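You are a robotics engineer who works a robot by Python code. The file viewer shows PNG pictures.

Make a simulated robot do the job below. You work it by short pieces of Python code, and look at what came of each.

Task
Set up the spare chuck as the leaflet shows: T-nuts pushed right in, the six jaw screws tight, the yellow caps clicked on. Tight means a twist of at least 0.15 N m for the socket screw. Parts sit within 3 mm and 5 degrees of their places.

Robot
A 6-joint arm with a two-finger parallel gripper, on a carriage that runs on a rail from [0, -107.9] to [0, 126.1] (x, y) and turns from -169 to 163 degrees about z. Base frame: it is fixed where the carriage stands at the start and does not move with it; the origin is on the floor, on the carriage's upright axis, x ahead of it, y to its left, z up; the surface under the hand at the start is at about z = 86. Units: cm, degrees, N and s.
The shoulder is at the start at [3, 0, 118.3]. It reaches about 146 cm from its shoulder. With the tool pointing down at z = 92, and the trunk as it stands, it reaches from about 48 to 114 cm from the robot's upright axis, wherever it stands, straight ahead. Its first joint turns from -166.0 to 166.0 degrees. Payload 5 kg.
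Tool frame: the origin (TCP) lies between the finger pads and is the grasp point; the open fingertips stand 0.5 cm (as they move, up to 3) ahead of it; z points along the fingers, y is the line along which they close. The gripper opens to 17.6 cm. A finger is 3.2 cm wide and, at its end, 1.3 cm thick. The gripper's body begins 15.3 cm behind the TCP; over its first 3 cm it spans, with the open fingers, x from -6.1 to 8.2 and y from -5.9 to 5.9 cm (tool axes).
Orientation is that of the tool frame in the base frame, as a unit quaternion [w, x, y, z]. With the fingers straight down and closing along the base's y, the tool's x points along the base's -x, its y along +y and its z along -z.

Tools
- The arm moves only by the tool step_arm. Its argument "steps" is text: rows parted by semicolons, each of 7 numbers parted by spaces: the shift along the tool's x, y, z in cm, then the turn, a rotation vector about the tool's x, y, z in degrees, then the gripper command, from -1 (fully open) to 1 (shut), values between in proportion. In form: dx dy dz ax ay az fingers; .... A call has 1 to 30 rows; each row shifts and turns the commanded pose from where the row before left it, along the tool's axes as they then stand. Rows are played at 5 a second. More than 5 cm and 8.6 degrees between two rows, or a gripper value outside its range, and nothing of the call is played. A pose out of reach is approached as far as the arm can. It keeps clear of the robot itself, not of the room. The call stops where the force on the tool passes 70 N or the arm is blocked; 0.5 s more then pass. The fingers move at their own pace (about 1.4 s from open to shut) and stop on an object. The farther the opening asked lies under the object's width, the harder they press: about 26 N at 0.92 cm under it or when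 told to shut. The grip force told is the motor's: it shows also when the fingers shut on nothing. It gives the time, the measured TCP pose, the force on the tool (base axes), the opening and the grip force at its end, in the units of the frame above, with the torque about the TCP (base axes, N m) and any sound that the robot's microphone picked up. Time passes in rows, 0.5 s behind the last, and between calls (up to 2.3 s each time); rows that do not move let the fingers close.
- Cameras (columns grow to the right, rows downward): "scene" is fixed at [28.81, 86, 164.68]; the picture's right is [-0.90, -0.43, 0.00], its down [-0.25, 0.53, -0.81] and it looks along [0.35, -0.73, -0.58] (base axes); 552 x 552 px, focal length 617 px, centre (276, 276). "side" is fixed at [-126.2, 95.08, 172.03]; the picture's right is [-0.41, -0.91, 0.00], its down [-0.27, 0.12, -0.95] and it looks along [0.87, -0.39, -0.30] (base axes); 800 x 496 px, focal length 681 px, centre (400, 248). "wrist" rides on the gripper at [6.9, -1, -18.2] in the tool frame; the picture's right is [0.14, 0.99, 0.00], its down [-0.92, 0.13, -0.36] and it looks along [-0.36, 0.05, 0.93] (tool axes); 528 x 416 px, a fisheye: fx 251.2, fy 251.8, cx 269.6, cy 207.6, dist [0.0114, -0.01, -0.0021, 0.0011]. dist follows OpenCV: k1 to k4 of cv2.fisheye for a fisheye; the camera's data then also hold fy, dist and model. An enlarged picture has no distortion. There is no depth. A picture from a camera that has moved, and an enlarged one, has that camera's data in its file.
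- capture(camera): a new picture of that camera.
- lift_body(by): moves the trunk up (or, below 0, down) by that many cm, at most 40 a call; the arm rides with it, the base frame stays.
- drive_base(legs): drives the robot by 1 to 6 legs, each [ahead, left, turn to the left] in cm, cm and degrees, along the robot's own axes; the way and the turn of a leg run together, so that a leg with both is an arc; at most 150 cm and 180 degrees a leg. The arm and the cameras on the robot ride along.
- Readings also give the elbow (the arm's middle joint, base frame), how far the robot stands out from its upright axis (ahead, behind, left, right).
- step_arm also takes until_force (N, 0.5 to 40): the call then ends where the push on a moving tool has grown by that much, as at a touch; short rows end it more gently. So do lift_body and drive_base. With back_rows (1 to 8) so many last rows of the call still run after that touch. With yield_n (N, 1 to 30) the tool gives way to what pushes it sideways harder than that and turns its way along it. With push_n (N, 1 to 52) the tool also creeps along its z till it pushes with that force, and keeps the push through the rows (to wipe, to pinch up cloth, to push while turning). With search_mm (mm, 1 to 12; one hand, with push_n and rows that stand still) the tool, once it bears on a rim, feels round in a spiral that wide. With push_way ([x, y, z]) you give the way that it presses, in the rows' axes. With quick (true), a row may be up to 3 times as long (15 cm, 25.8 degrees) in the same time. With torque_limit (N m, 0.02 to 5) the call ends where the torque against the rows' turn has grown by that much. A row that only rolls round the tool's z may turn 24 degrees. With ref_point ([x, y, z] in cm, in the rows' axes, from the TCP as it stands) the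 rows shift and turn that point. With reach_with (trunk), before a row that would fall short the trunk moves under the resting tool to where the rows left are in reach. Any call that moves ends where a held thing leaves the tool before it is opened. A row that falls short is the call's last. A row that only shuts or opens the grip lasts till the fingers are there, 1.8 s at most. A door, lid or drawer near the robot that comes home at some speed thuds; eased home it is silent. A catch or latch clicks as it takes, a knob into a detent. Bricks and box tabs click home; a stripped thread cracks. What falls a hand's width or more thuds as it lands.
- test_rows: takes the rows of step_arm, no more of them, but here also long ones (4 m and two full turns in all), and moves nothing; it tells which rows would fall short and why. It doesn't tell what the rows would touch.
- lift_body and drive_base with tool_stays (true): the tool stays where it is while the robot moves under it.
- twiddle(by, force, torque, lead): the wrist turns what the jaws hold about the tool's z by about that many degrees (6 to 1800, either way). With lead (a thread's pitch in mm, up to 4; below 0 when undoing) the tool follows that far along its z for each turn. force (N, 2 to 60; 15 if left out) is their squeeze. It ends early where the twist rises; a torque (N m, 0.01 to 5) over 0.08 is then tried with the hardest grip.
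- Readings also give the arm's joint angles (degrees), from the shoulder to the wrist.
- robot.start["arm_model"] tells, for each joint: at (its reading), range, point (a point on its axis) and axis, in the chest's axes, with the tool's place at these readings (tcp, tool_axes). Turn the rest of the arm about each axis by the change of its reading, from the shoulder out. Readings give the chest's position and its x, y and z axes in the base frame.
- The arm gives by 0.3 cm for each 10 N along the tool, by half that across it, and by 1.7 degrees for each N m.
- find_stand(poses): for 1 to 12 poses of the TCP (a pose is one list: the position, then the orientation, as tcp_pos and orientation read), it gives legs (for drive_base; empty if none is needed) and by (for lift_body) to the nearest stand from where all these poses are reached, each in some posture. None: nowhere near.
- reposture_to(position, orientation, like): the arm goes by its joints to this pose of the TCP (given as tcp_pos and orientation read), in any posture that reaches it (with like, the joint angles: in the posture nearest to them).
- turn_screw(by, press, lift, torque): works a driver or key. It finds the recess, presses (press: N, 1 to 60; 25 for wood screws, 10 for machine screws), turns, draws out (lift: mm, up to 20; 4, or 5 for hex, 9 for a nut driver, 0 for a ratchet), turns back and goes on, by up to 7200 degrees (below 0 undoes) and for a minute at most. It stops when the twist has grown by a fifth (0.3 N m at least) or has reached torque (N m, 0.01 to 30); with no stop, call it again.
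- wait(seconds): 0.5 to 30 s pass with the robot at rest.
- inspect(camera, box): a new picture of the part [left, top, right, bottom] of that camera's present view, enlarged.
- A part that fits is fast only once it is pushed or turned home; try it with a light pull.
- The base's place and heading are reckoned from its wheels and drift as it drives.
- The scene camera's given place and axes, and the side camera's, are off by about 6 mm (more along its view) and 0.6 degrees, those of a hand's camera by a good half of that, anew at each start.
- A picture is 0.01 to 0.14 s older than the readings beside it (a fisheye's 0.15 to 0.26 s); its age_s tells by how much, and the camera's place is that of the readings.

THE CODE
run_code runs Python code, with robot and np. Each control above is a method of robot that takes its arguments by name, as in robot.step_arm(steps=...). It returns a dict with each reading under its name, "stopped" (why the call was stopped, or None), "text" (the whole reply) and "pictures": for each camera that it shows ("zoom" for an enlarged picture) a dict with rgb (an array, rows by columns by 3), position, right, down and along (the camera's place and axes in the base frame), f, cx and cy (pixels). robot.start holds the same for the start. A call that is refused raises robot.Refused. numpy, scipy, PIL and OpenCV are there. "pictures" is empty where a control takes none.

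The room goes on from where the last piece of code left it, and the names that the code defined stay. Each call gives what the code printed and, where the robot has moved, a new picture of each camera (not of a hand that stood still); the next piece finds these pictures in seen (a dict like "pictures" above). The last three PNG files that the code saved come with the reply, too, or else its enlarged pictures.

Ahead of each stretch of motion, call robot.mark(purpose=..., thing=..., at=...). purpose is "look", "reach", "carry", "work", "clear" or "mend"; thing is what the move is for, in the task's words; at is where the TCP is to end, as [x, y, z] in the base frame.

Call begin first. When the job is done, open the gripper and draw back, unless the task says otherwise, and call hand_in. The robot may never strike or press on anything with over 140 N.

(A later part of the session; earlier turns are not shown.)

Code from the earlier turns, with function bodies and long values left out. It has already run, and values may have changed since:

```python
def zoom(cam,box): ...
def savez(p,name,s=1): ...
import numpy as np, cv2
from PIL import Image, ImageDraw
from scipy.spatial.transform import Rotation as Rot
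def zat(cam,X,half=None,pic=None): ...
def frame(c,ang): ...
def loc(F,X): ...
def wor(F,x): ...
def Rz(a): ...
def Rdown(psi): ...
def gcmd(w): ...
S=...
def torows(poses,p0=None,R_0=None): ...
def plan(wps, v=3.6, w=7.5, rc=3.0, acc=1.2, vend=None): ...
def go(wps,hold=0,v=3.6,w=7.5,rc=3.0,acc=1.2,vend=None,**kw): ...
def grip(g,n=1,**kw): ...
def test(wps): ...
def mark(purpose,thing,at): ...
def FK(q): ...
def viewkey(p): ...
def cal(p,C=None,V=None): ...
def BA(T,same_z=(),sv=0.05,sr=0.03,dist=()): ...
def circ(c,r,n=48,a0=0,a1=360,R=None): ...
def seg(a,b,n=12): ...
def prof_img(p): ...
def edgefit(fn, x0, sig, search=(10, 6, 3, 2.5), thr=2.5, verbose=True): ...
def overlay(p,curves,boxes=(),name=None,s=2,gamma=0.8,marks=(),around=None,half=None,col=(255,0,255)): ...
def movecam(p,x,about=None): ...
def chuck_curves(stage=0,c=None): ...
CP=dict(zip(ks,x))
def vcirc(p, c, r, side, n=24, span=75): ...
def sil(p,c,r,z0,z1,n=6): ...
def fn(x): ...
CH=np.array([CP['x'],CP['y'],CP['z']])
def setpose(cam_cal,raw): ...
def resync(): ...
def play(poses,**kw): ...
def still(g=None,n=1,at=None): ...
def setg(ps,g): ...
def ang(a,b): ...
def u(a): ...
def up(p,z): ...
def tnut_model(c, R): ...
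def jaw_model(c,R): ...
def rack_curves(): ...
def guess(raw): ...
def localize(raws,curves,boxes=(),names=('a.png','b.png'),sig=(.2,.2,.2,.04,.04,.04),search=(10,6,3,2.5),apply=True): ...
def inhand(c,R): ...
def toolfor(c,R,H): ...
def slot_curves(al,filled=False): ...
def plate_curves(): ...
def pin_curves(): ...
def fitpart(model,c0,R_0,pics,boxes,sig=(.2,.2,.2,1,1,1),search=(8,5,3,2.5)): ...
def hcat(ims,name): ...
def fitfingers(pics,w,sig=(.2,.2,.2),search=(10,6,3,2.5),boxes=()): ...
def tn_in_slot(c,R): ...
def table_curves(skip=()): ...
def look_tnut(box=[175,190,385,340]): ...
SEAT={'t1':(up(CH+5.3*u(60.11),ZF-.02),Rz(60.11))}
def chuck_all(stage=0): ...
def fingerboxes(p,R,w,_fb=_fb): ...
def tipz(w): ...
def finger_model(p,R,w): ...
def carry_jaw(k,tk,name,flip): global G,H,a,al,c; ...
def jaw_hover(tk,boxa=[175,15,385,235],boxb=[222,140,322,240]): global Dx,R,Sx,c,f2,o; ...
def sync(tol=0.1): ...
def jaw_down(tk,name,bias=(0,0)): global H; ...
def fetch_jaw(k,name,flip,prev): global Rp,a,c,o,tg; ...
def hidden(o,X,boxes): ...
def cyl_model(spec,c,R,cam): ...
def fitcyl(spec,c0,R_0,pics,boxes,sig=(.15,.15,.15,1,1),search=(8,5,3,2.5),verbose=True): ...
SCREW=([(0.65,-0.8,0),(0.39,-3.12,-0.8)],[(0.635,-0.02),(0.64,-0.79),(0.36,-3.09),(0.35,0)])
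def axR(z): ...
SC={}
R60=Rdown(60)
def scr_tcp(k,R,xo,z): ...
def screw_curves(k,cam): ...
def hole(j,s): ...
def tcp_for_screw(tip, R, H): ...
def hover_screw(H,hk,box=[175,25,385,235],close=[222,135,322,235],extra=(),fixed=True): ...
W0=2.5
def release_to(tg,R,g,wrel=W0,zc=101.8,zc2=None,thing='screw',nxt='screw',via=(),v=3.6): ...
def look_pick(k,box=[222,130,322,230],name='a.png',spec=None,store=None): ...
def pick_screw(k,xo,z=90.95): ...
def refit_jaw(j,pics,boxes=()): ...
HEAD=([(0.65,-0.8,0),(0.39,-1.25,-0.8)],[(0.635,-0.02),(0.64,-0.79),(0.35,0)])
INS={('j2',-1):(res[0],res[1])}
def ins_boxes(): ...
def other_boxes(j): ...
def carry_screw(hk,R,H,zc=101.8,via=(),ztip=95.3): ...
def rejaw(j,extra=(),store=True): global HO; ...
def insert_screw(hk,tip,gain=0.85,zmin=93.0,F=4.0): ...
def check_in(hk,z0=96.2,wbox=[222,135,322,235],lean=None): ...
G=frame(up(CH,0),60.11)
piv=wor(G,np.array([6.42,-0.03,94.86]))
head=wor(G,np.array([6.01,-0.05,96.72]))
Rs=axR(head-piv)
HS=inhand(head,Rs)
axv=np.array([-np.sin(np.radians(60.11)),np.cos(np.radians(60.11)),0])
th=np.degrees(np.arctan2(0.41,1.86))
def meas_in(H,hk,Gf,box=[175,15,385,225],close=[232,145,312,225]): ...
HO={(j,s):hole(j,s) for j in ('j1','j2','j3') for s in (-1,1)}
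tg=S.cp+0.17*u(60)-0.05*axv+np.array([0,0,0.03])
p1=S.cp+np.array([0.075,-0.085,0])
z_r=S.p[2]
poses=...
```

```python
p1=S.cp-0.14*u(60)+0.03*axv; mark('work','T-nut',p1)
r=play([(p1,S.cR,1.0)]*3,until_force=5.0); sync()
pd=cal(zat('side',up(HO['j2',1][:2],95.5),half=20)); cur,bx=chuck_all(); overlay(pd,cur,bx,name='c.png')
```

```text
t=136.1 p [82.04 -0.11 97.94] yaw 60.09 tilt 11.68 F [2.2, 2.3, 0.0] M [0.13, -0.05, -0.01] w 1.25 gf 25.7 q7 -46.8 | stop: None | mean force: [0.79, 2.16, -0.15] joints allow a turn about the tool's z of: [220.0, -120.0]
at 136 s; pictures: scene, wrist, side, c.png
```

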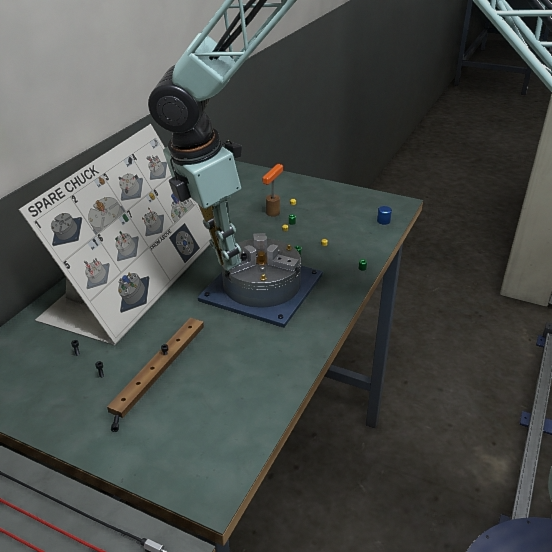

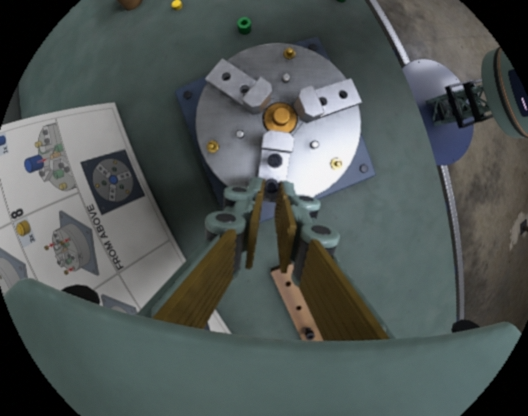

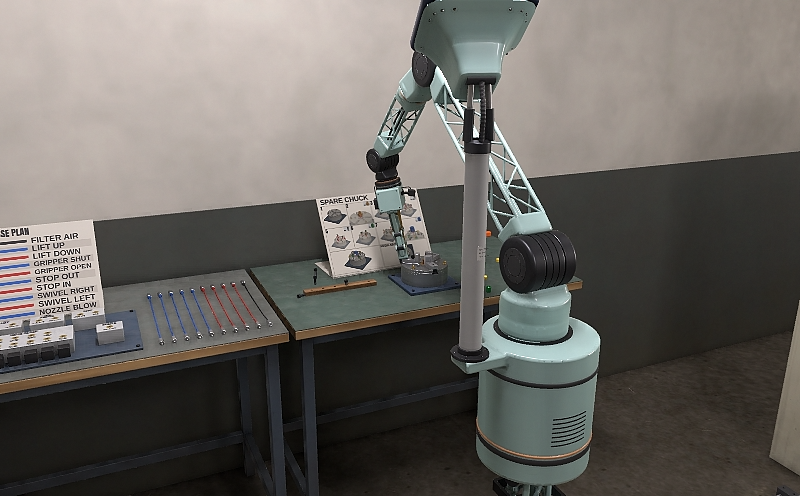

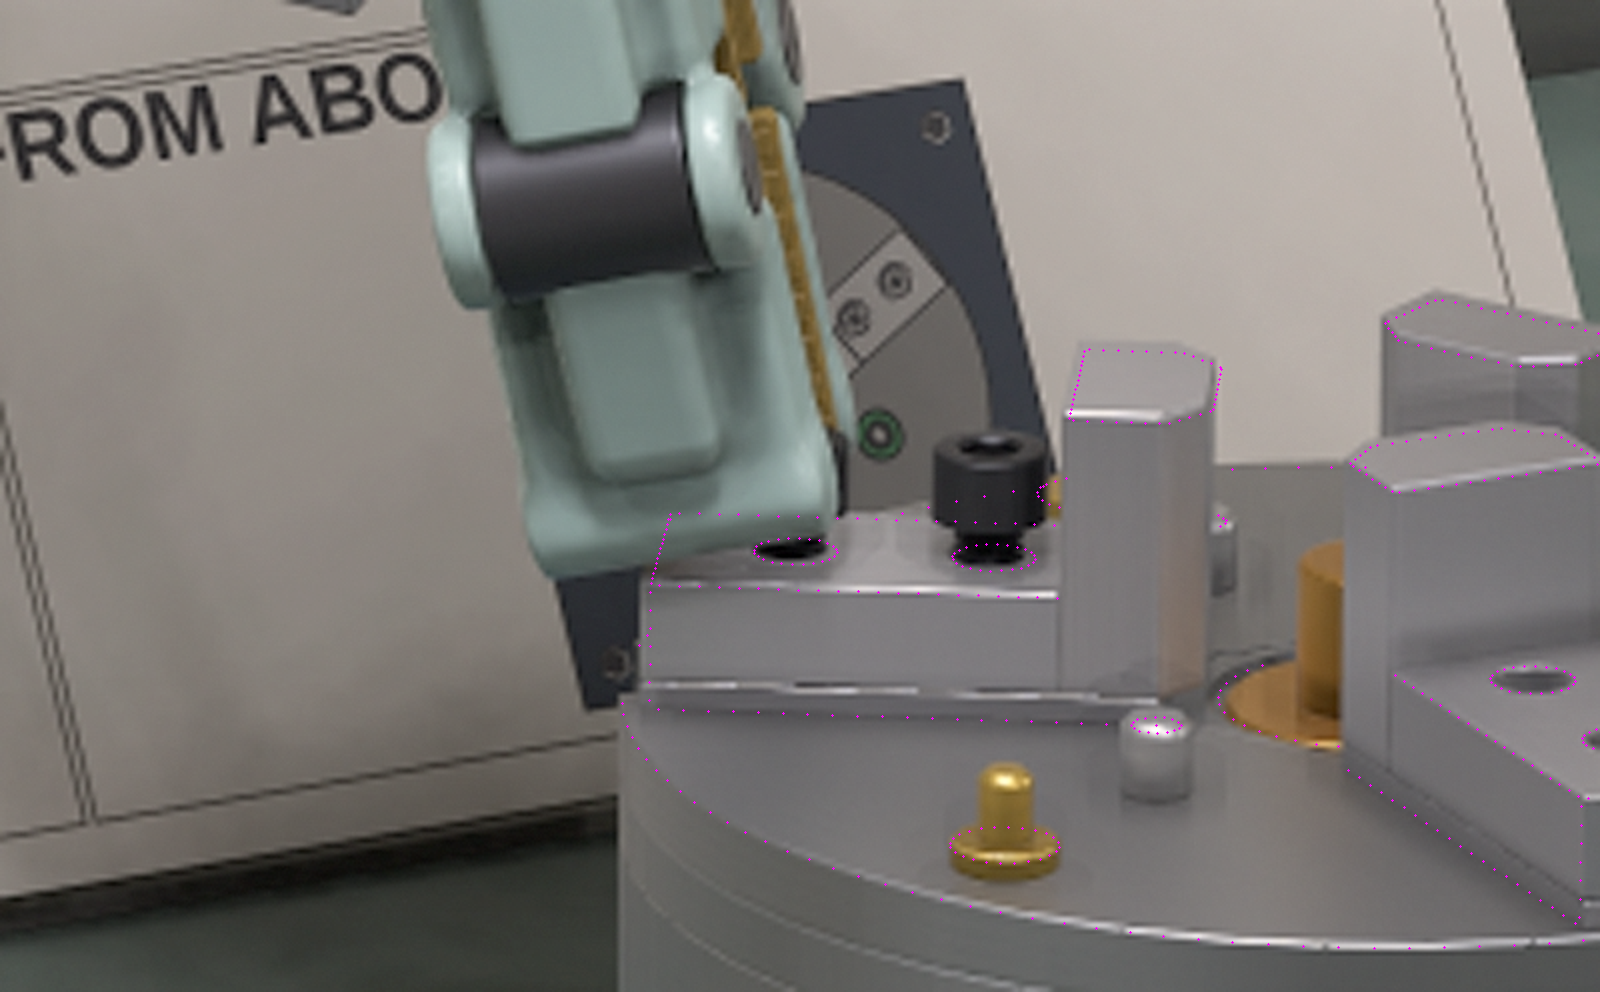

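```python
R0_=Rdown(0)
tg=scr_tcp('s_b',R0_,-1.0,94.2); print(tg)
r=release_to(tg,R0_,gcmd(W0),zc=101.0,zc2=98.5)
c=look_pick('s_b',box=[218,150,318,250])
INS[('j2',1)]=(wor(G,np.array([6.37,0,96.12])),np.eye(3))
SEAT['j2']=(wor(G,np.array([5.29,0.0,93.4])),Rz(60.2))
o=rejaw('j2'); print(loc(G,o[0]))
def fit_heads(keys,show=True):
    for hk in keys:
        cur,bx=chuck_all(); c0=INS[hk][0]
        pics=[cal(zat('scene',up(c0[:2],95.5),half=16)),cal(zat('side',up(c0[:2],95.5),half=24))]
        others=[b for k,(c_,R_) in INS.items() if k!=hk for b in cyl_model(HEAD,c_,R_,np.array([0,0,200.]))[1]]
        res=fitcyl(HEAD,c0,np.eye(3),pics,bx+others+fingerboxes(S.cp,S.cR,S.last['width']),sig=(.1,.1,.3,.5,.5),search=(16,8,5,3,2.5),verbose=False)
        INS[hk]=(res[0],np.eye(3)); a_=CP['a']+{'j2':60,'j1':180,'j3':-60}[hk[0]]
        print(hk,res[0],loc(frame(up(CH,0),a_),res[0]))
    if show: overlay(*res[2][0],name='b.png',s=1.5); overlay(*res[2][1],name='c.png',s=1.2)
fit_heads([('j2',-1),('j2',1)])
```

```text
[92.687 28.743 94.2  ]
t=137.1 p [81.97 -0.13 97.86] yaw 59.81 tilt 12.18 F [0.3, 0.4, -0.3] M [0.01, 0.0, -0.01] w 2.5 gf 0.1 q7 -46.7 | stop: None | mean force: [0.95, 1.64, -0.31] joints allow a turn about the tool's z of: [220.0, -120.0]
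27 [(82.0, -0.2, 98.6), (82.0, -0.1, 100.1), (82.4, 0.8, 100.9), (82.8, 2.1, 100.8), (83.3, 3.4, 100.7)]
t=139.4 p [ 84.59   7.56 100.49] yaw 51.42 tilt 51.67 F [-0.3, 0.1, 0.5] M [-0.04, 0.01, -0.01] w 2.5 gf 0.1 q7 -53.1 | stop: None | out of reach, approached as far as the arm can: row 9 (row 9: joint 5 at its end (1 is at the shoulder); short by 1.3 cm and 7.0 degrees) joints allow a turn about the tool's z of: [220.0, -120.0]
numpy/_core/fromnumeric.py:3860: RuntimeWarning: Mean of empty slice.
  return _methods._mean(a, axis=axis, dtype=dtype,
numpy/_core/_methods.py:144: RuntimeWarning: invalid value encountered in scalar divide
  ret = ret.dtype.type(ret / rcount)
fit n=0 inl=nan med=nanpx x [0. 0. 0. 0. 0.] sd [0.25 0.25 0.01 0.01 0.01]
cyl at [91.805 29.214 89.172] axis lean [0. 0.]
in hand [-24.75    1.679  -5.686]
fit n=240 inl=0.55 med=0.67px x [ 0.038  0.016  0.     0.001  0.001 -0.283] sd [0.003 0.003 0.    0.01  0.01  0.102]
part at [80.667 -2.366 93.4  ] axis 59.92 lean [ 0.001 -0.001]
j2 moved [0.038 0.016 0.   ]
[ 5.323 -0.025 93.4  ]
('j2', -1) [80.048 -3.274 96.109] [ 4.227  0.06  96.109]
('j2', 1) [81.147 -1.377 96.102] [ 6.419  0.052 96.102]
at 139 s; pictures: scene, wrist, side, a.png, b.png, c.png
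```

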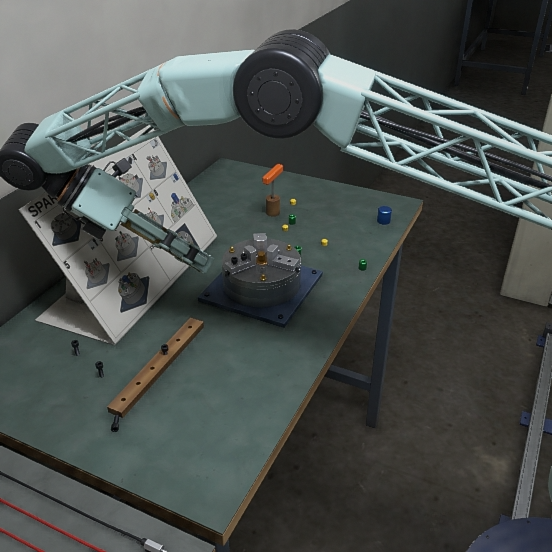

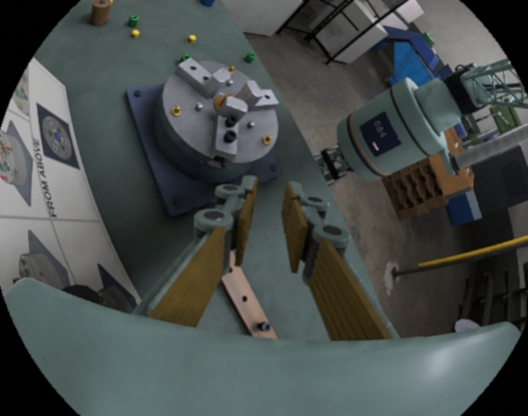

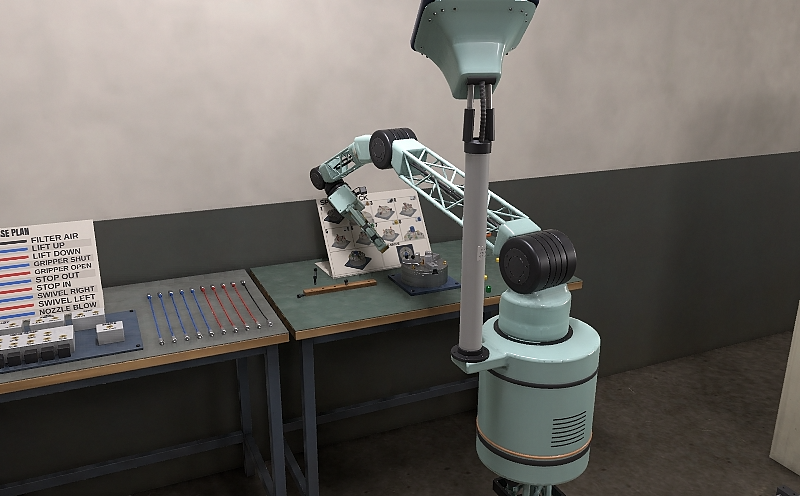

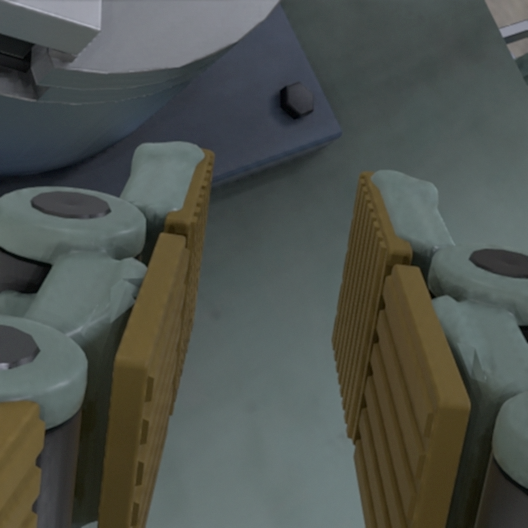

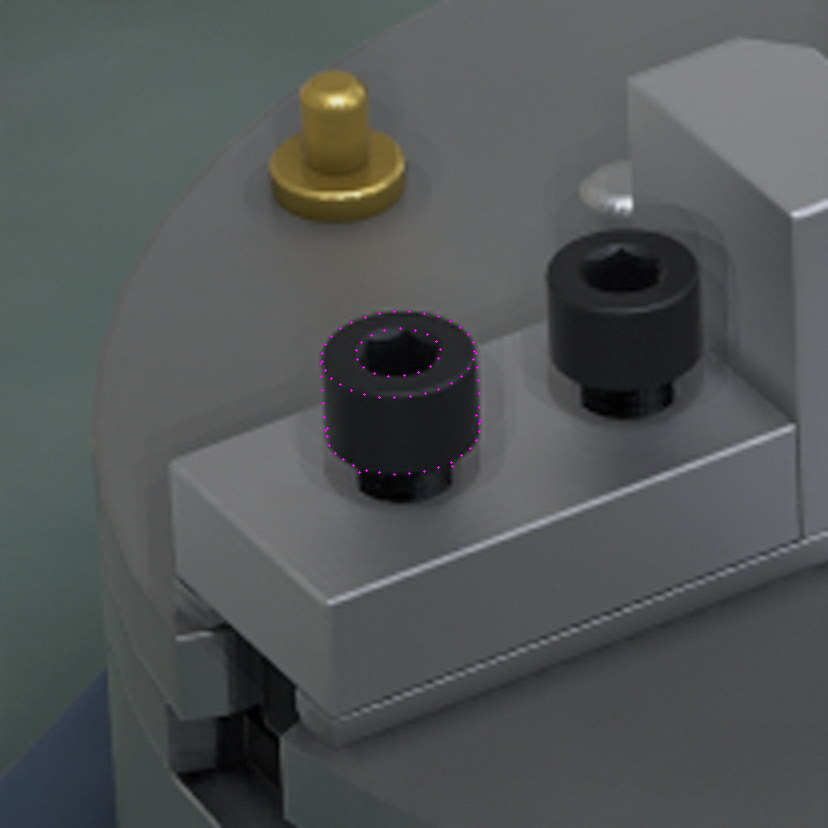

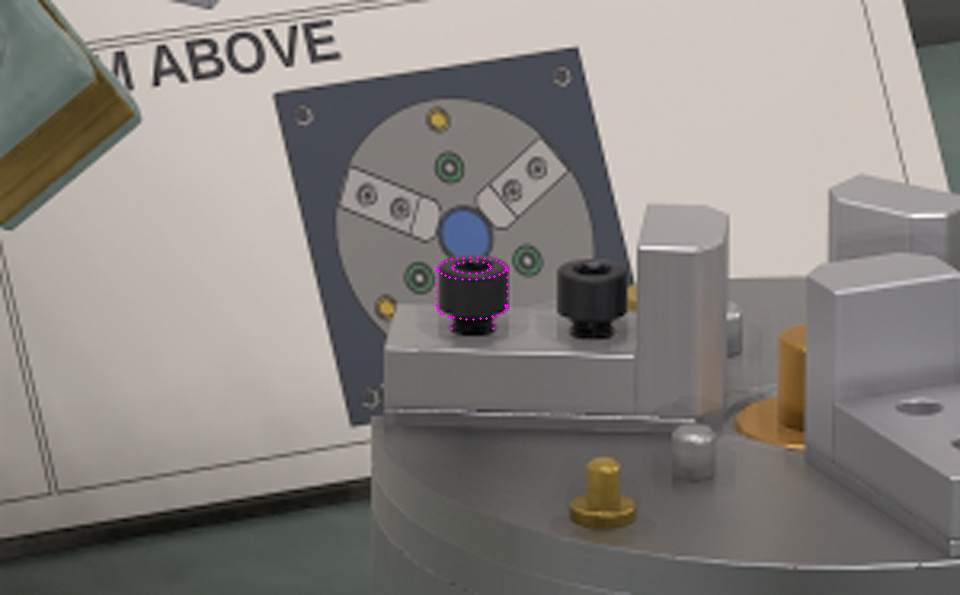

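```python
import types
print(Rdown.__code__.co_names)
used=set()
for n,f in list(globals().items()):
    if isinstance(f,types.FunctionType):
        def names(co):
            s=set(co.co_names)
            for k in co.co_consts:
                if isinstance(k,types.CodeType): s|=names(k)
            return s
        for m in names(f.__code__):
            if m in globals() and not isinstance(globals()[m],(types.FunctionType,types.ModuleType,type)): used.add((m))
print(sorted(used))
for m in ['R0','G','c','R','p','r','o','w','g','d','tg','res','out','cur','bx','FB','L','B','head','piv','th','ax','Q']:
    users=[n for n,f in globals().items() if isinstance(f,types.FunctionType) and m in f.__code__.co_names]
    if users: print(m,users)
print(S.last['text'])
```

```text
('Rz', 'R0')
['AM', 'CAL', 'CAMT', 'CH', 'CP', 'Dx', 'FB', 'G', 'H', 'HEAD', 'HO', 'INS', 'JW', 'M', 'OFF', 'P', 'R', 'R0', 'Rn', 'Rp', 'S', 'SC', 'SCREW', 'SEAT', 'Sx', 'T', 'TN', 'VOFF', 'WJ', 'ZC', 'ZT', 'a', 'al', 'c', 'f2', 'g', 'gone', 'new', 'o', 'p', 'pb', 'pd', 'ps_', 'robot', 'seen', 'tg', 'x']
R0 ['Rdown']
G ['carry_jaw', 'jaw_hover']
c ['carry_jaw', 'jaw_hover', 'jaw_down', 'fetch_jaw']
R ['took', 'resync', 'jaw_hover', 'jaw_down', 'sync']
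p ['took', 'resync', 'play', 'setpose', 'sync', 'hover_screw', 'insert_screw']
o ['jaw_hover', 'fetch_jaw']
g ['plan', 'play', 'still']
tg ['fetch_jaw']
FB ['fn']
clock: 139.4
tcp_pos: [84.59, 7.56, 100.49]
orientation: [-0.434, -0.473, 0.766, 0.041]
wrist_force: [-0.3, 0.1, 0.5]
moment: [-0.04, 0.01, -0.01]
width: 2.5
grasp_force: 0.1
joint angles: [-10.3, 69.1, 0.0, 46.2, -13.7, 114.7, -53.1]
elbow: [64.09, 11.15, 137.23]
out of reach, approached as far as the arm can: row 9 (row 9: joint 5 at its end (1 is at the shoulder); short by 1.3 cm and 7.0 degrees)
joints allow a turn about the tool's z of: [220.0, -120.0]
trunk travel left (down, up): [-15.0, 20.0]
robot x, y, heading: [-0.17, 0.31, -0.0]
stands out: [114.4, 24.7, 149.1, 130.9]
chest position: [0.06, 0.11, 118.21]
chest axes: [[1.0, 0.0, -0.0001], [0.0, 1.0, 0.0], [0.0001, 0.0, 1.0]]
at 139 s; pictures: none, as the robot has not moved
```

```python
def Rdown(psi,_D=np.diag([-1.,1.,-1.])): return Rz(psi)@_D
print(np.abs(Rdown(60)-R60).max())
import dis
def gl(co):
    s={i.argval for i in dis.get_instructions(co) if i.opname=='LOAD_GLOBAL'}
    for k in co.co_consts:
        if isinstance(k,types.CodeType): s|=gl(k)
    return s
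use={}
for n,f in list(globals().items()):
    if isinstance(f,types.FunctionType):
        for m in gl(f.__code__):
            if m in globals() and not isinstance(globals()[m],(types.FunctionType,types.ModuleType,type)): use.setdefault(m,[]).append(n)
for m,v in use.items(): print(m,v[:8])
_play0=play
def play(poses,maxtilt=15,**kw):
    t=max(np.degrees(np.arccos(np.clip(-q[1][2,2],-1,1))) for q in poses); t0=np.degrees(np.arccos(np.clip(-S.cR[2,2],-1,1)))
    assert t<=max(maxtilt,t0+0.5), ('tilt',t)
    return _play0(poses,**kw)
a0=np.asarray(robot.start['pictures']['scene']['rgb']); a1=np.asarray(robot.capture(camera='scene')['pictures']['scene']['rgb'])
im=Image.fromarray(np.hstack([a0[110:450,0:260],a1[110:450,0:260]]).astype(np.uint8)).resize((1300,850),Image.LANCZOS); im.save('a.png')
savez(zoom('side',[300,150,460,290]),'b.png',1.5)
print(S.cp,S.cR.round(3),S.R.round(3))
```

```text
0.0
robot ['zoom', 'zat', 'play', 'test', 'mark']
CAL ['cal', 'BA', 'guess']
VOFF ['cal', 'BA']
seen ['zat']
S ['took', 'resync', 'torows', 'plan', 'play', 'grip', 'setpose', 'still']
AM ['FK']
CP ['chuck_curves', 'slot_curves', 'plate_curves', 'pin_curves', 'chuck_all', 'fit_heads']
pd ['fn']
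FB ['fn']
ps_ ['fn']
pb ['fn']
CAMT ['setpose', 'guess']
Rn ['setpose', 'guess']
P ['rack_curves']
ZC ['slot_curves', 'tn_in_slot', 'chuck_all', 'carry_jaw', 'jaw_down']
JW ['table_curves', 'carry_jaw', 'fetch_jaw']
TN ['table_curves']
ZT ['table_curves', 'carry_jaw', 'fetch_jaw']
CH ['chuck_all', 'other_boxes', 'fit_heads']
SEAT ['chuck_all', 'carry_jaw', 'jaw_down', 'hole', 'refit_jaw', 'other_boxes', 'rejaw']
c ['carry_jaw', 'jaw_hover', 'jaw_down', 'fetch_jaw']
H ['carry_jaw', 'jaw_hover', 'jaw_down']
al ['carry_jaw', 'jaw_hover']
R ['jaw_hover', 'jaw_down']
Sx ['jaw_hover']
o ['jaw_hover']
Dx ['jaw_hover']
G ['jaw_hover']
f2 ['jaw_hover']
Rp ['fetch_jaw']
gone ['fetch_jaw']
tg ['fetch_jaw']
WJ ['fetch_jaw']
a ['fetch_jaw']
OFF ['sync']
SC ['scr_tcp', 'screw_curves', 'look_pick', 'pick_screw']
SCREW ['screw_curves', 'hover_screw', 'look_pick', 'pick_screw', 'meas_in']
HO ['hover_screw', 'carry_screw', 'insert_screw', 'check_in', 'meas_in']
HEAD ['ins_boxes', 'fit_heads']
INS ['ins_boxes', 'fit_heads']
[ 84.6    7.51 100.34] [[-0.176 -0.689 -0.703]
 [-0.76   0.549 -0.348]
 [ 0.626  0.473 -0.62 ]] [[-0.176 -0.689 -0.703]
 [-0.76   0.549 -0.348]
 [ 0.626  0.473 -0.62 ]]
at 139 s; pictures: a.png, b.png
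```

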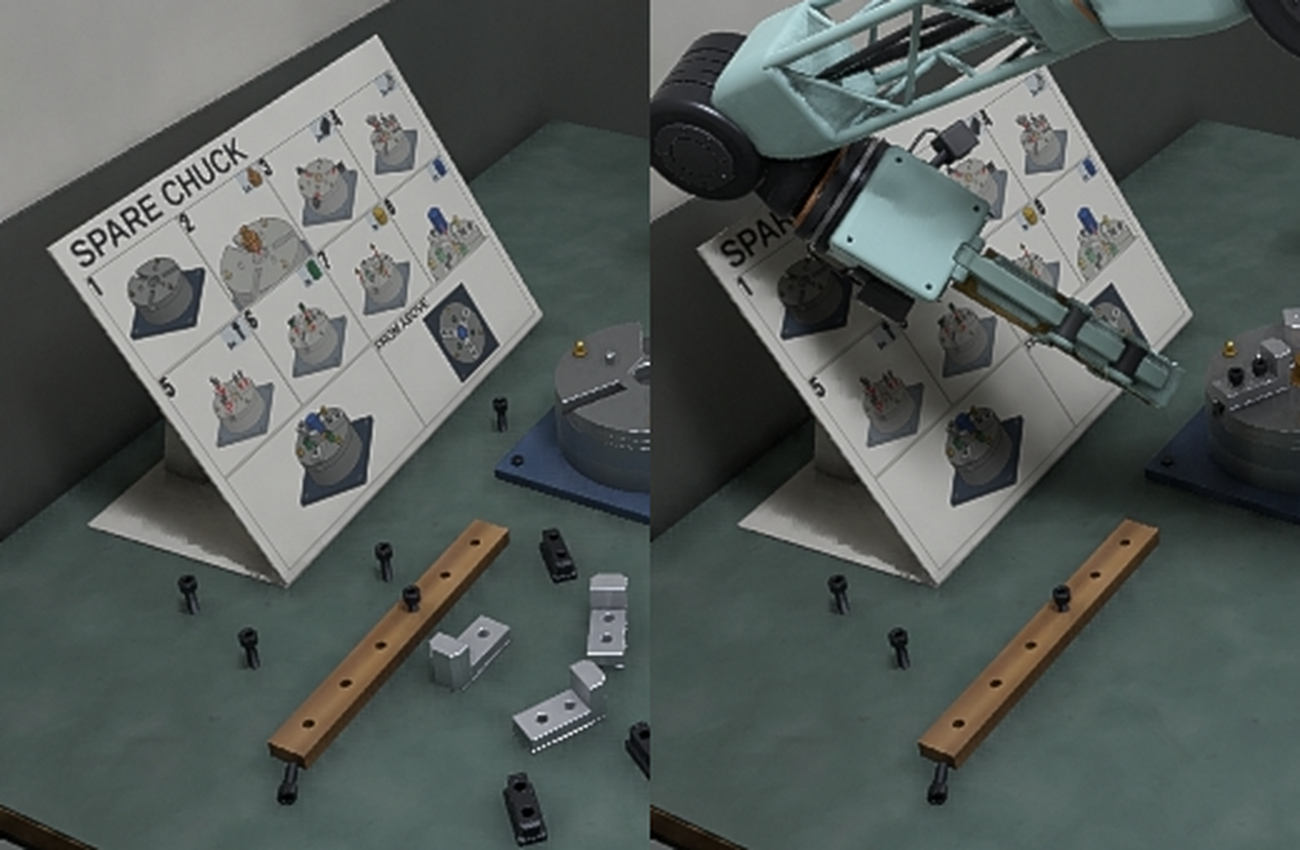

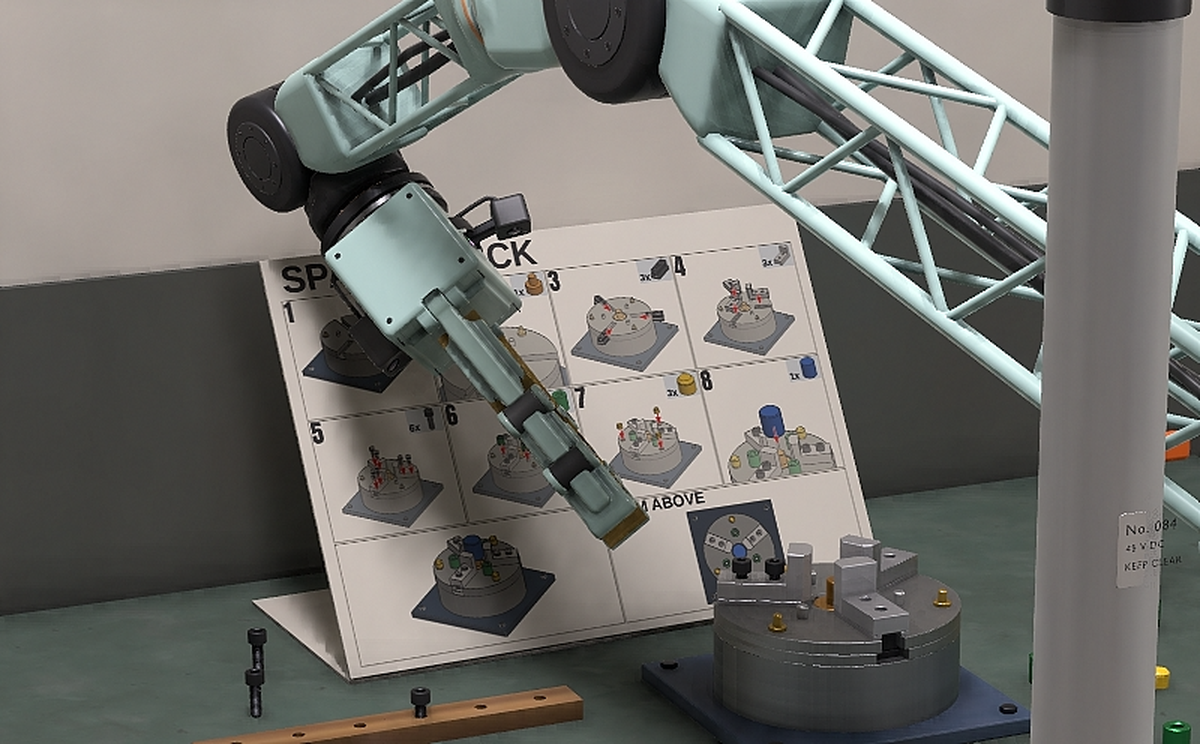

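```python
RD0=Rdown(0)
tg=scr_tcp('s_b',RD0,-1.0,96.0); print(tg)
mark('mend','screw',tg)
poses=plan([(np.array([87.0,19.0,100.0]),Rot.from_matrix(S.cR).__class__.from_rotvec(0.65*Rot.from_matrix(RD0@S.cR.T).as_rotvec()).as_matrix()@S.cR,None),(tg+np.array([0,0,1.5]),RD0,None),(tg,RD0,None)],rc=4)
for q in poses: print(q[0].round(1),np.degrees(np.arccos(-q[1][2,2])).round(1),(q[0]-35*q[1][:,2]).round(1))
r=play(poses+still(n=2,at=poses[-1])); print(S.cp,S.p); sync()
```

```text
[90.805 29.214 96.   ]
[ 84.7   7.9 100.3] 50.7 [109.1  19.6 122.5]
[ 84.9   8.8 100.3] 48.3 [108.8  19.3 123.6]
[ 85.2  10.2 100.3] 44.3 [108.   18.9 125.3]
[ 85.5  11.9 100.2] 39.8 [106.9  18.7 127.1]
[ 85.8  13.5 100.2] 35.2 [105.4  18.6 128.7]
[ 86.2  15.1 100.1] 30.6 [103.6  18.7 130.3]
[ 86.5  16.7 100.1] 25.8 [101.6  19.1 131.6]
[ 86.9  18.4 100. ] 21.0 [ 99.4  19.8 132.6]
[87.6 20.6 99.6] 16.1 [ 97.3  21.2 133.2]
[88.6 23.2 99. ] 11.2 [ 95.4  23.3 133.3]
[89.5 25.8 98.3] 6.3 [ 93.4  25.7 133.1]
[90.4 28.1 97.6] 1.8 [ 91.5  28.  132.6]
[90.8 29.2 96.8] 0.0 [ 90.8  29.2 131.8]
[90.8 29.2 96. ] 0.0 [ 90.8  29.2 131. ]
t=142.8 p [90.83 29.02 96.09] yaw 0.23 tilt 0.47 F [0.1, -0.8, 0.7] M [-0.02, 0.01, 0.0] w 2.5 gf 0.1 q7 18.1 | stop: None | mean force: [0.22, 0.26, 0.09] joints allow a turn about the tool's z of: [150.0, -190.0]
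[90.805 29.214 96.   ] [90.83 29.02 96.09]
at 143 s; pictures: scene, wrist, side
```

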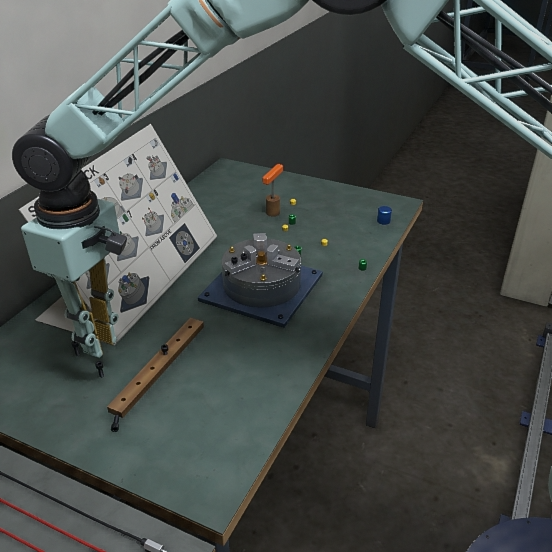

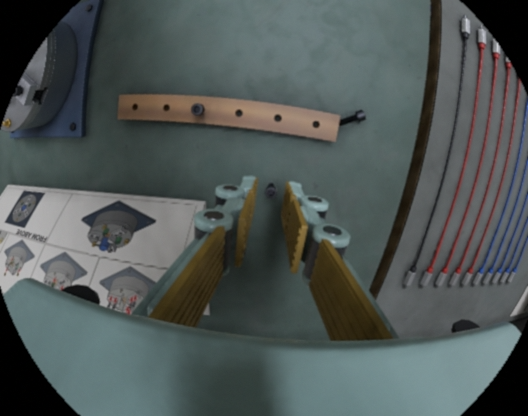

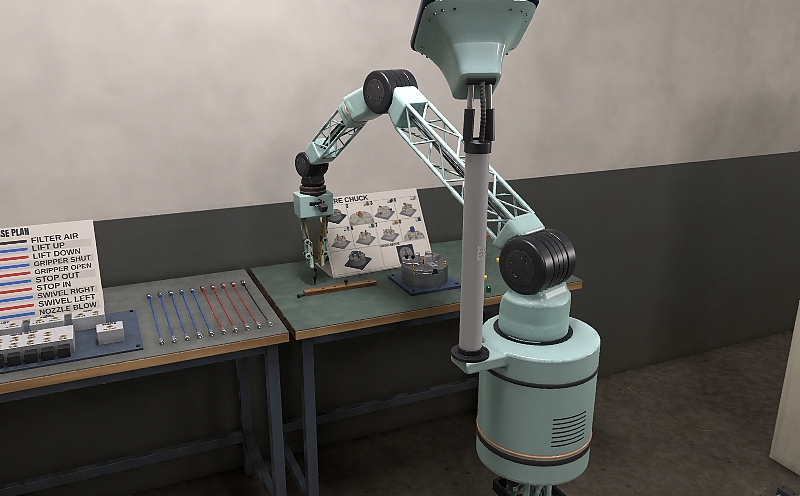

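```python
c=look_pick('s_b',box=[220,140,320,240]); print(S.cp,S.cR.round(4))
WL=zoom('wrist',[320,85,385,150]); savez(WL,'b.png',1.5); WLg=guess(WL)
WR=guess(zoom('wrist',[110,30,350,200]))
savez(zat('scene',SC['s_lie'][0],half=14),'c.png',1.5)
```

```text
fit n=91 inl=0.64 med=0.61px x [-0.061 -0.012 -0.001 -0.002  0.   ] sd [0.005 0.003 0.01  0.01  0.01 ]
cyl at [91.745 29.203 89.171] axis lean [0.    0.002]
in hand [-0.995  0.242  6.821]
[90.805 28.97  96.   ] [[-1.    -0.004 -0.008]
 [-0.004  1.    -0.002]
 [ 0.008 -0.002 -1.   ]]
at 143 s; pictures: a.png, b.png, c.png
```

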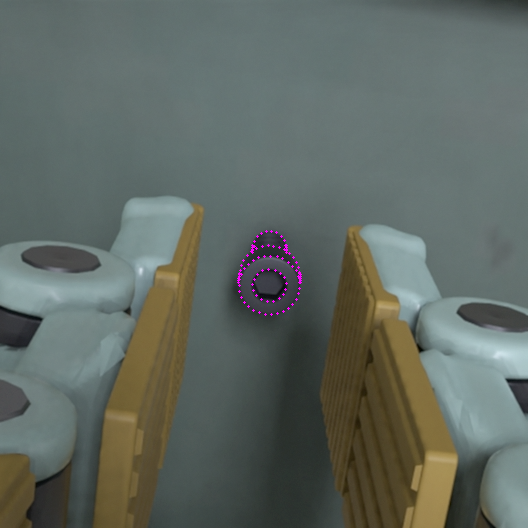

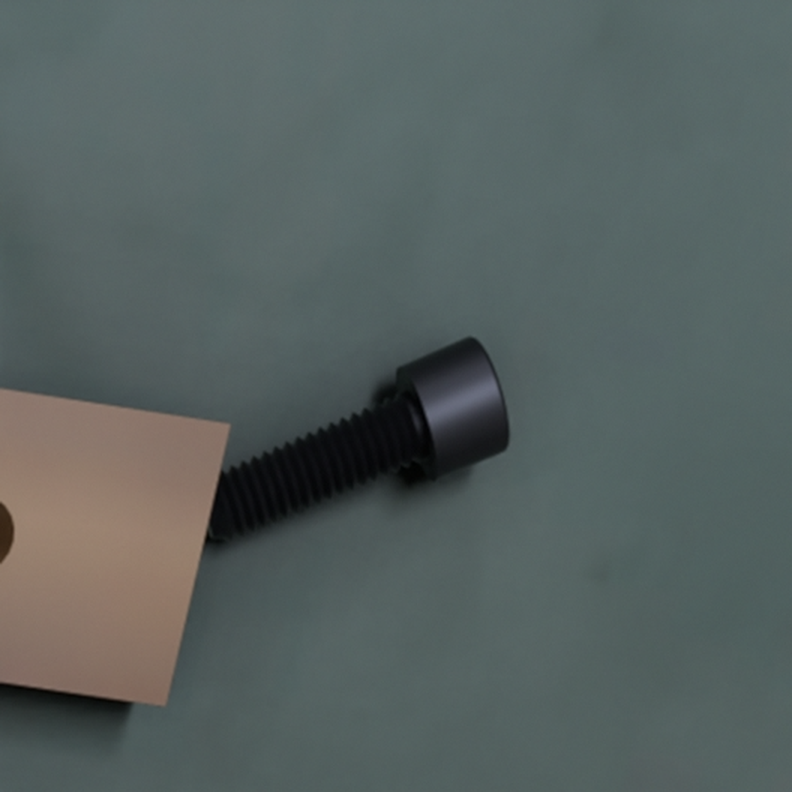

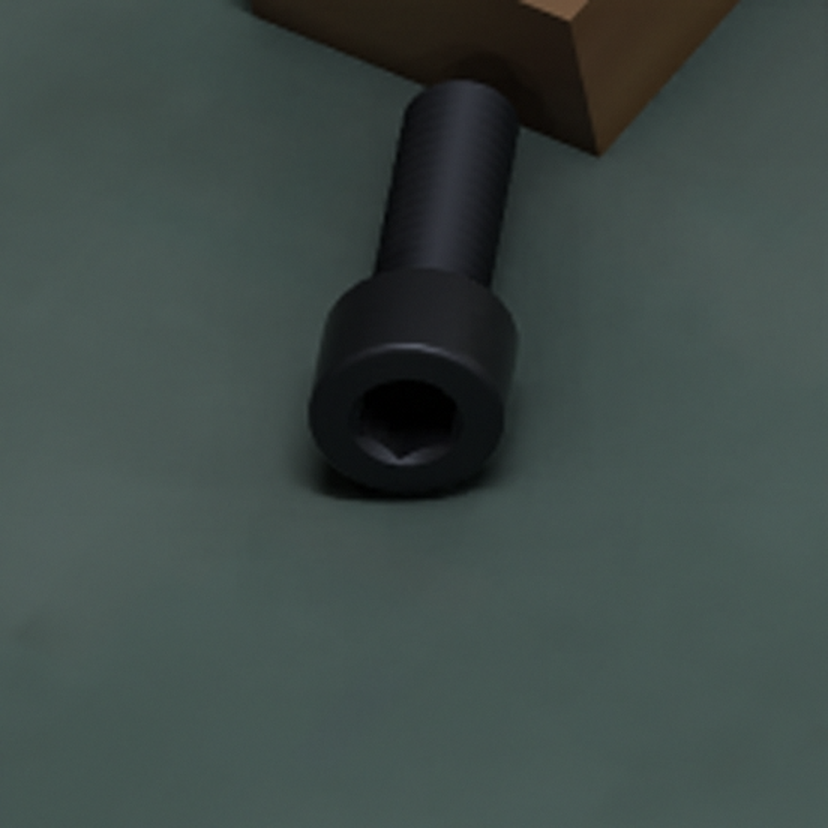

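```python
SC['s_b']=(c,np.eye(3))
def down_screw(k,xo,z=90.95,box=[222,145,322,245],gain=1.0):
    c=SC[k][0]; R=S.cR
    d=(c[2]-z)/R[2,2]
    tg=c-R@np.array([xo,0,d]); tg[2]=z
    tg[:2]=S.cp[:2]+gain*(tg[:2]-S.cp[:2])
    mark('reach','screw',tg)
    poses=plan([(tg,None,None)])
    play(poses+still(n=2,at=poses[-1])); sync()
    return look_pick(k,box=box)
c=down_screw('s_b',-1.0,gain=0.9); print(S.cp)
```

```text
t=144.2 p [90.78 29.42 91.27] yaw 0.23 tilt 0.58 F [-0.5, -0.7, 0.2] M [-0.03, 0.0, 0.01] w 2.5 gf 0.0 q7 18.3 | stop: None | mean force: [-0.09, -0.21, -0.54] joints allow a turn about the tool's z of: [150.0, -190.0]
fit n=92 inl=0.58 med=0.65px x [ 0.18  -0.06   0.002 -0.002  0.001] sd [0.005 0.002 0.01  0.01  0.01 ]
cyl at [91.925 29.142 89.173] axis lean [0.001 0.002]
in hand [-1.176 -0.129  1.938]
[90.764 29.27  91.12 ]
at 144 s; pictures: scene, wrist, side, a.png
```

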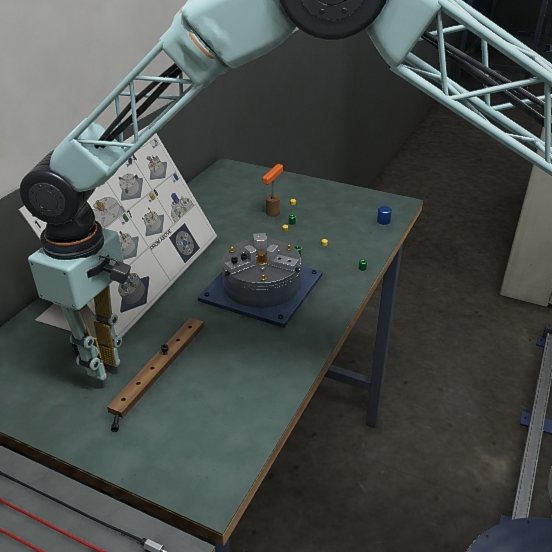

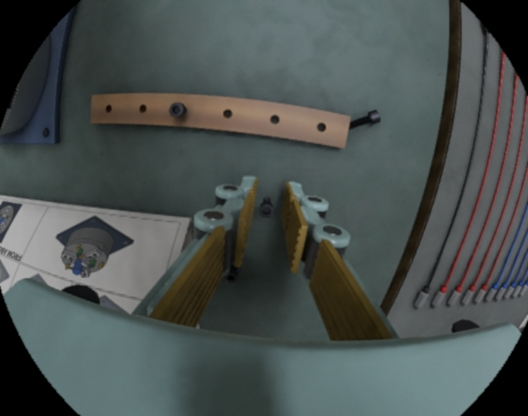

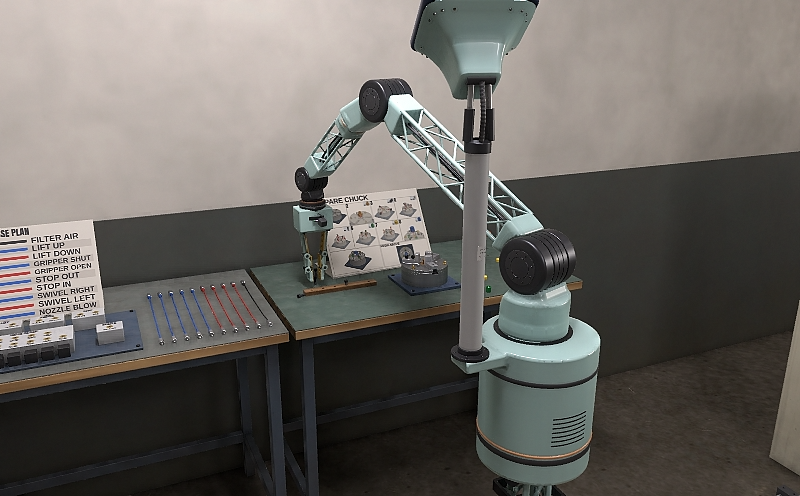

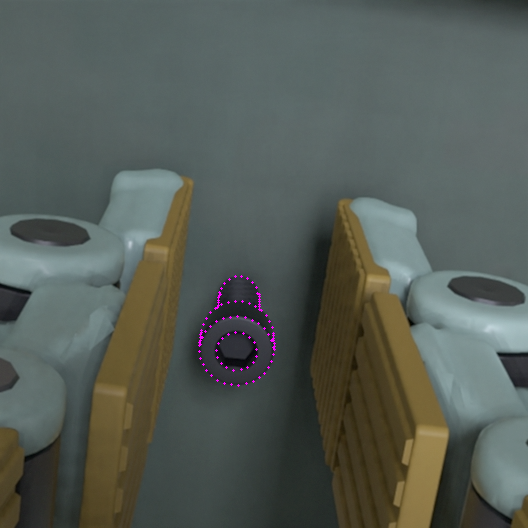

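```python
def close_screw(k,c,xo,gain=0.6,z=90.95,box=[222,145,322,245]):
    h=S.cR.T@(c-S.cp); d=S.cR@np.array([h[0]-xo,h[1],0]); d[2]=z-S.cp[2]
    poses=[]
    at=(S.cp,S.cR,S.g)
    if abs(h[1])>0.07 or abs(h[0]-xo)>0.15:
        at=(S.cp+gain*d,S.cR,S.g); poses=[at]*2
    mark('reach','screw',at[0])
    play(poses+still(g=1.0,n=2,at=at)); sync()
    g=guess(zoom('wrist',box))
    res=fitcyl(SCREW,c,np.eye(3),[g],fingerboxes(S.cp,S.cR,S.last['width']),sig=(.15,.15,.02,3,3),search=(12,8,5,3,2.5))
    overlay(*res[2][0],name='a.png',s=1.5)
    H=inhand(res[0],res[1]); print('in hand',H[0],'axis',H[1][:,2]); return H
HS=close_screw('s_b',c,-1.0)
```

```text
t=145.4 p [91.   29.29 91.03] yaw 0.23 tilt 0.58 F [0.4, -0.5, -0.6] M [-0.02, 0.03, 0.02] w 1.31 gf 25.6 q7 18.2 | stop: None | mean force: [-0.19, -0.24, -0.05] joints allow a turn about the tool's z of: [150.0, -190.0]
fit n=62 inl=0.79 med=0.32px x [-0.12   0.074 -0.005  0.035  0.265] sd [0.008 0.003 0.02  0.117 0.208]
cyl at [91.805 29.216 89.168] axis lean [ 0.265 -0.035]
in hand [-0.95   0.023  1.843] axis [ 0.003 -0.003 -1.   ]
at 145 s; pictures: scene, wrist, side, a.png
```

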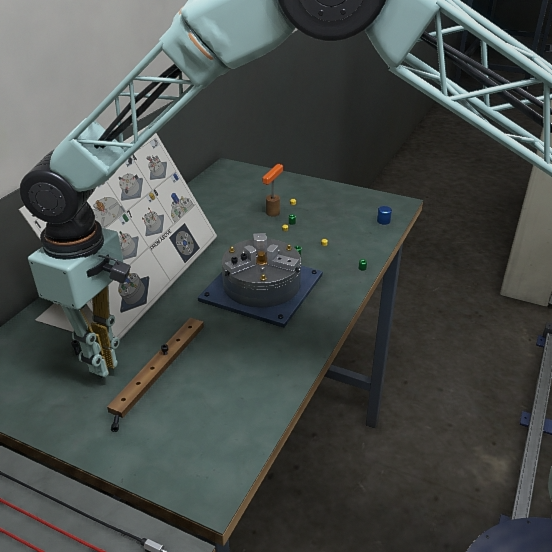

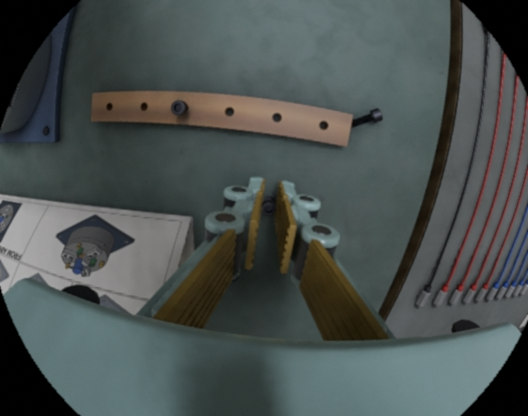

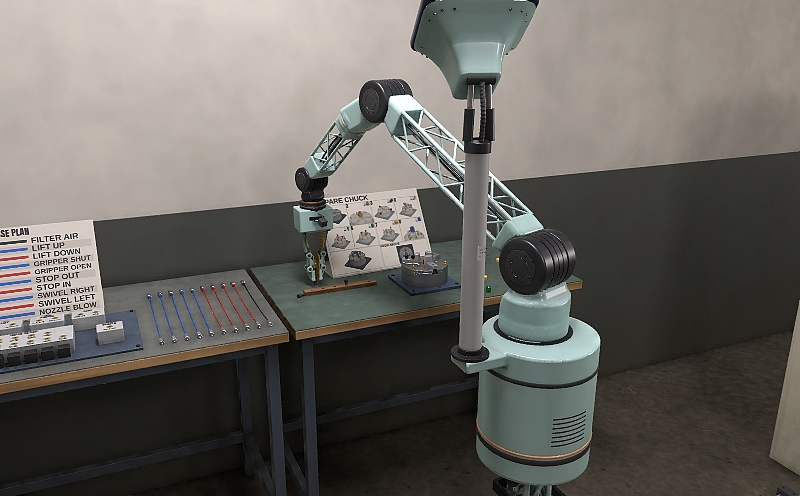

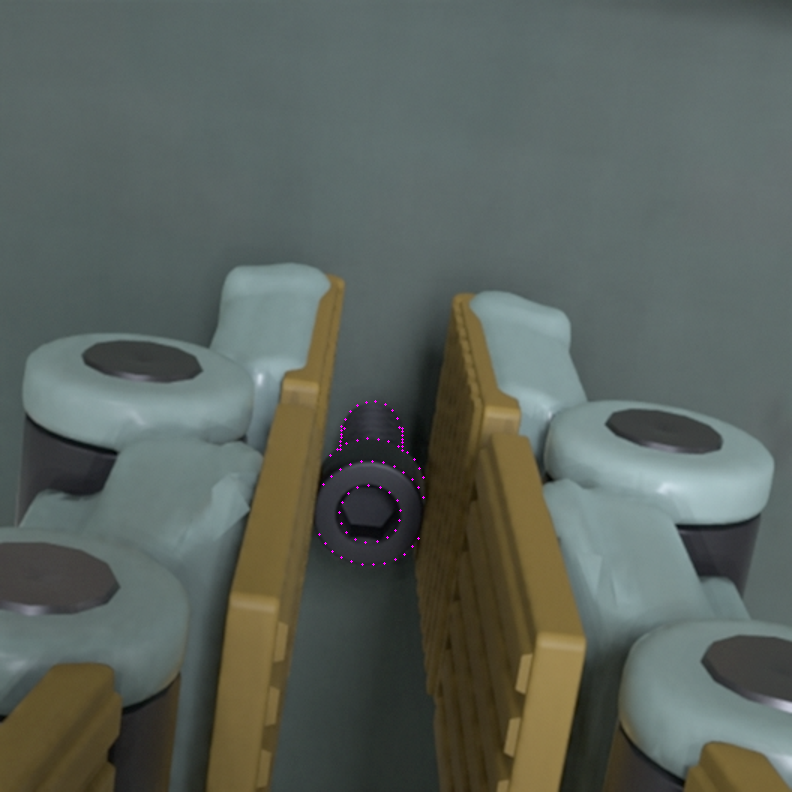

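```python
G1=frame(up(CH,0),180.11); G2=frame(up(CH,0),60.11); G3=frame(up(CH,0),-59.89)
HO={(j,s):hole(j,s) for j in ('j1','j2','j3') for s in (-1,1)}
print(loc(G1,SEAT['t2'][0]),loc(G1,SEAT['j1'][0]),loc(G3,SEAT['t3'][0]),loc(G3,SEAT['j3'][0]))
o=rejaw('j1',store=False); print(loc(G1,o[0]))
HO['j1',-1]=wor(G1,np.array([4.16,0,94.87])); HO['j1',1]=wor(G1,np.array([6.36,0,94.87]))
Rt=S.cR
poses=carry_screw(('j1',-1),Rt,HS,via=[(np.array([78.0,4.0,102.3]),None,None)],zc=102.3,ztip=95.55)
r=play(poses+still(n=3,at=poses[-1])); print(S.cp,S.p); sync()
res,tip=hover_screw(HS,('j1',-1),box=[165,130,375,340],close=[218,150,318,250],extra=ins_boxes())
```

```text
[ 5.265 -0.    91.825] [ 5.241 -0.017 93.42 ] [ 5.29  0.02 91.82] [ 5.324  0.017 93.41 ]
fit n=311 inl=0.57 med=0.69px x [-0.023  0.04   0.     0.    -0.003  0.607] sd [0.002 0.002 0.    0.01  0.01  0.072]
part at [72.729 -6.921 93.42 ] axis -179.30 lean [-0.003 -0.   ]
j1 moved [-0.023  0.04   0.   ]
[ 5.264 -0.057 93.42 ]
17 [(90.9, 29.2, 91.8), (90.9, 29.2, 93.8), (90.9, 29.2, 97.0), (90.2, 28.0, 99.3), (88.7, 25.0, 99.8), (87.1, 21.9, 100.2), (85.5, 18.8, 100.5), (84.0, 15.7, 100.9), (82.4, 12.5, 101.3), (80.8, 9.4, 101.7), (79.2, 6.3, 102.0), (77.6, 3.2, 102.3), (76.1, -0.0, 102.3), (74.7, -3.2, 102.3), (73.4, -5.9, 102.1), (72.9, -7.0, 101.3), (72.9, -7.0, 100.5)]
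t=149.5 p [ 72.53  -6.81 100.66] yaw 0.23 tilt 0.58 F [0.5, 1.0, 0.4] M [-0.03, -0.03, 0.01] w 1.31 gf 25.7 q7 -5.4 | stop: None | mean force: [0.19, -0.1, -0.49] joints allow a turn about the tool's z of: [170.0, -160.0]
[ 72.912  -7.001 100.54 ] [ 72.53  -6.81 100.66]
fit n=362 inl=0.74 med=0.41px x [ 0.053  0.115 -0.015  0.007 -0.005  0.023] sd [0.013 0.016 0.011 0.036 0.031 0.022]
pose [ 72.593  -6.886 100.525] was [ 72.54   -7.001 100.54 ] off to reading [ 0.063 -0.076 -0.135] yaw 0.08 tilt [-0.696 -0.153]
fit n=122 inl=0.57 med=0.64px x [ 0.016 -0.018 -0.013  0.456  0.543] sd [0.004 0.003 0.006 0.101 0.1  ]
cyl at [73.537 -6.885 98.657] axis lean [ 1.044 -0.455]
tcp [ 72.593  -6.886 100.525] reading [ 72.53  -6.81 100.66] inhand [-0.966  0.005  1.856] tip [73.479 -6.86  95.518] tip-hole [-0.354  0.116  0.648]
at 150 s; pictures: scene, wrist, side, a.png, b.png, c.png
```

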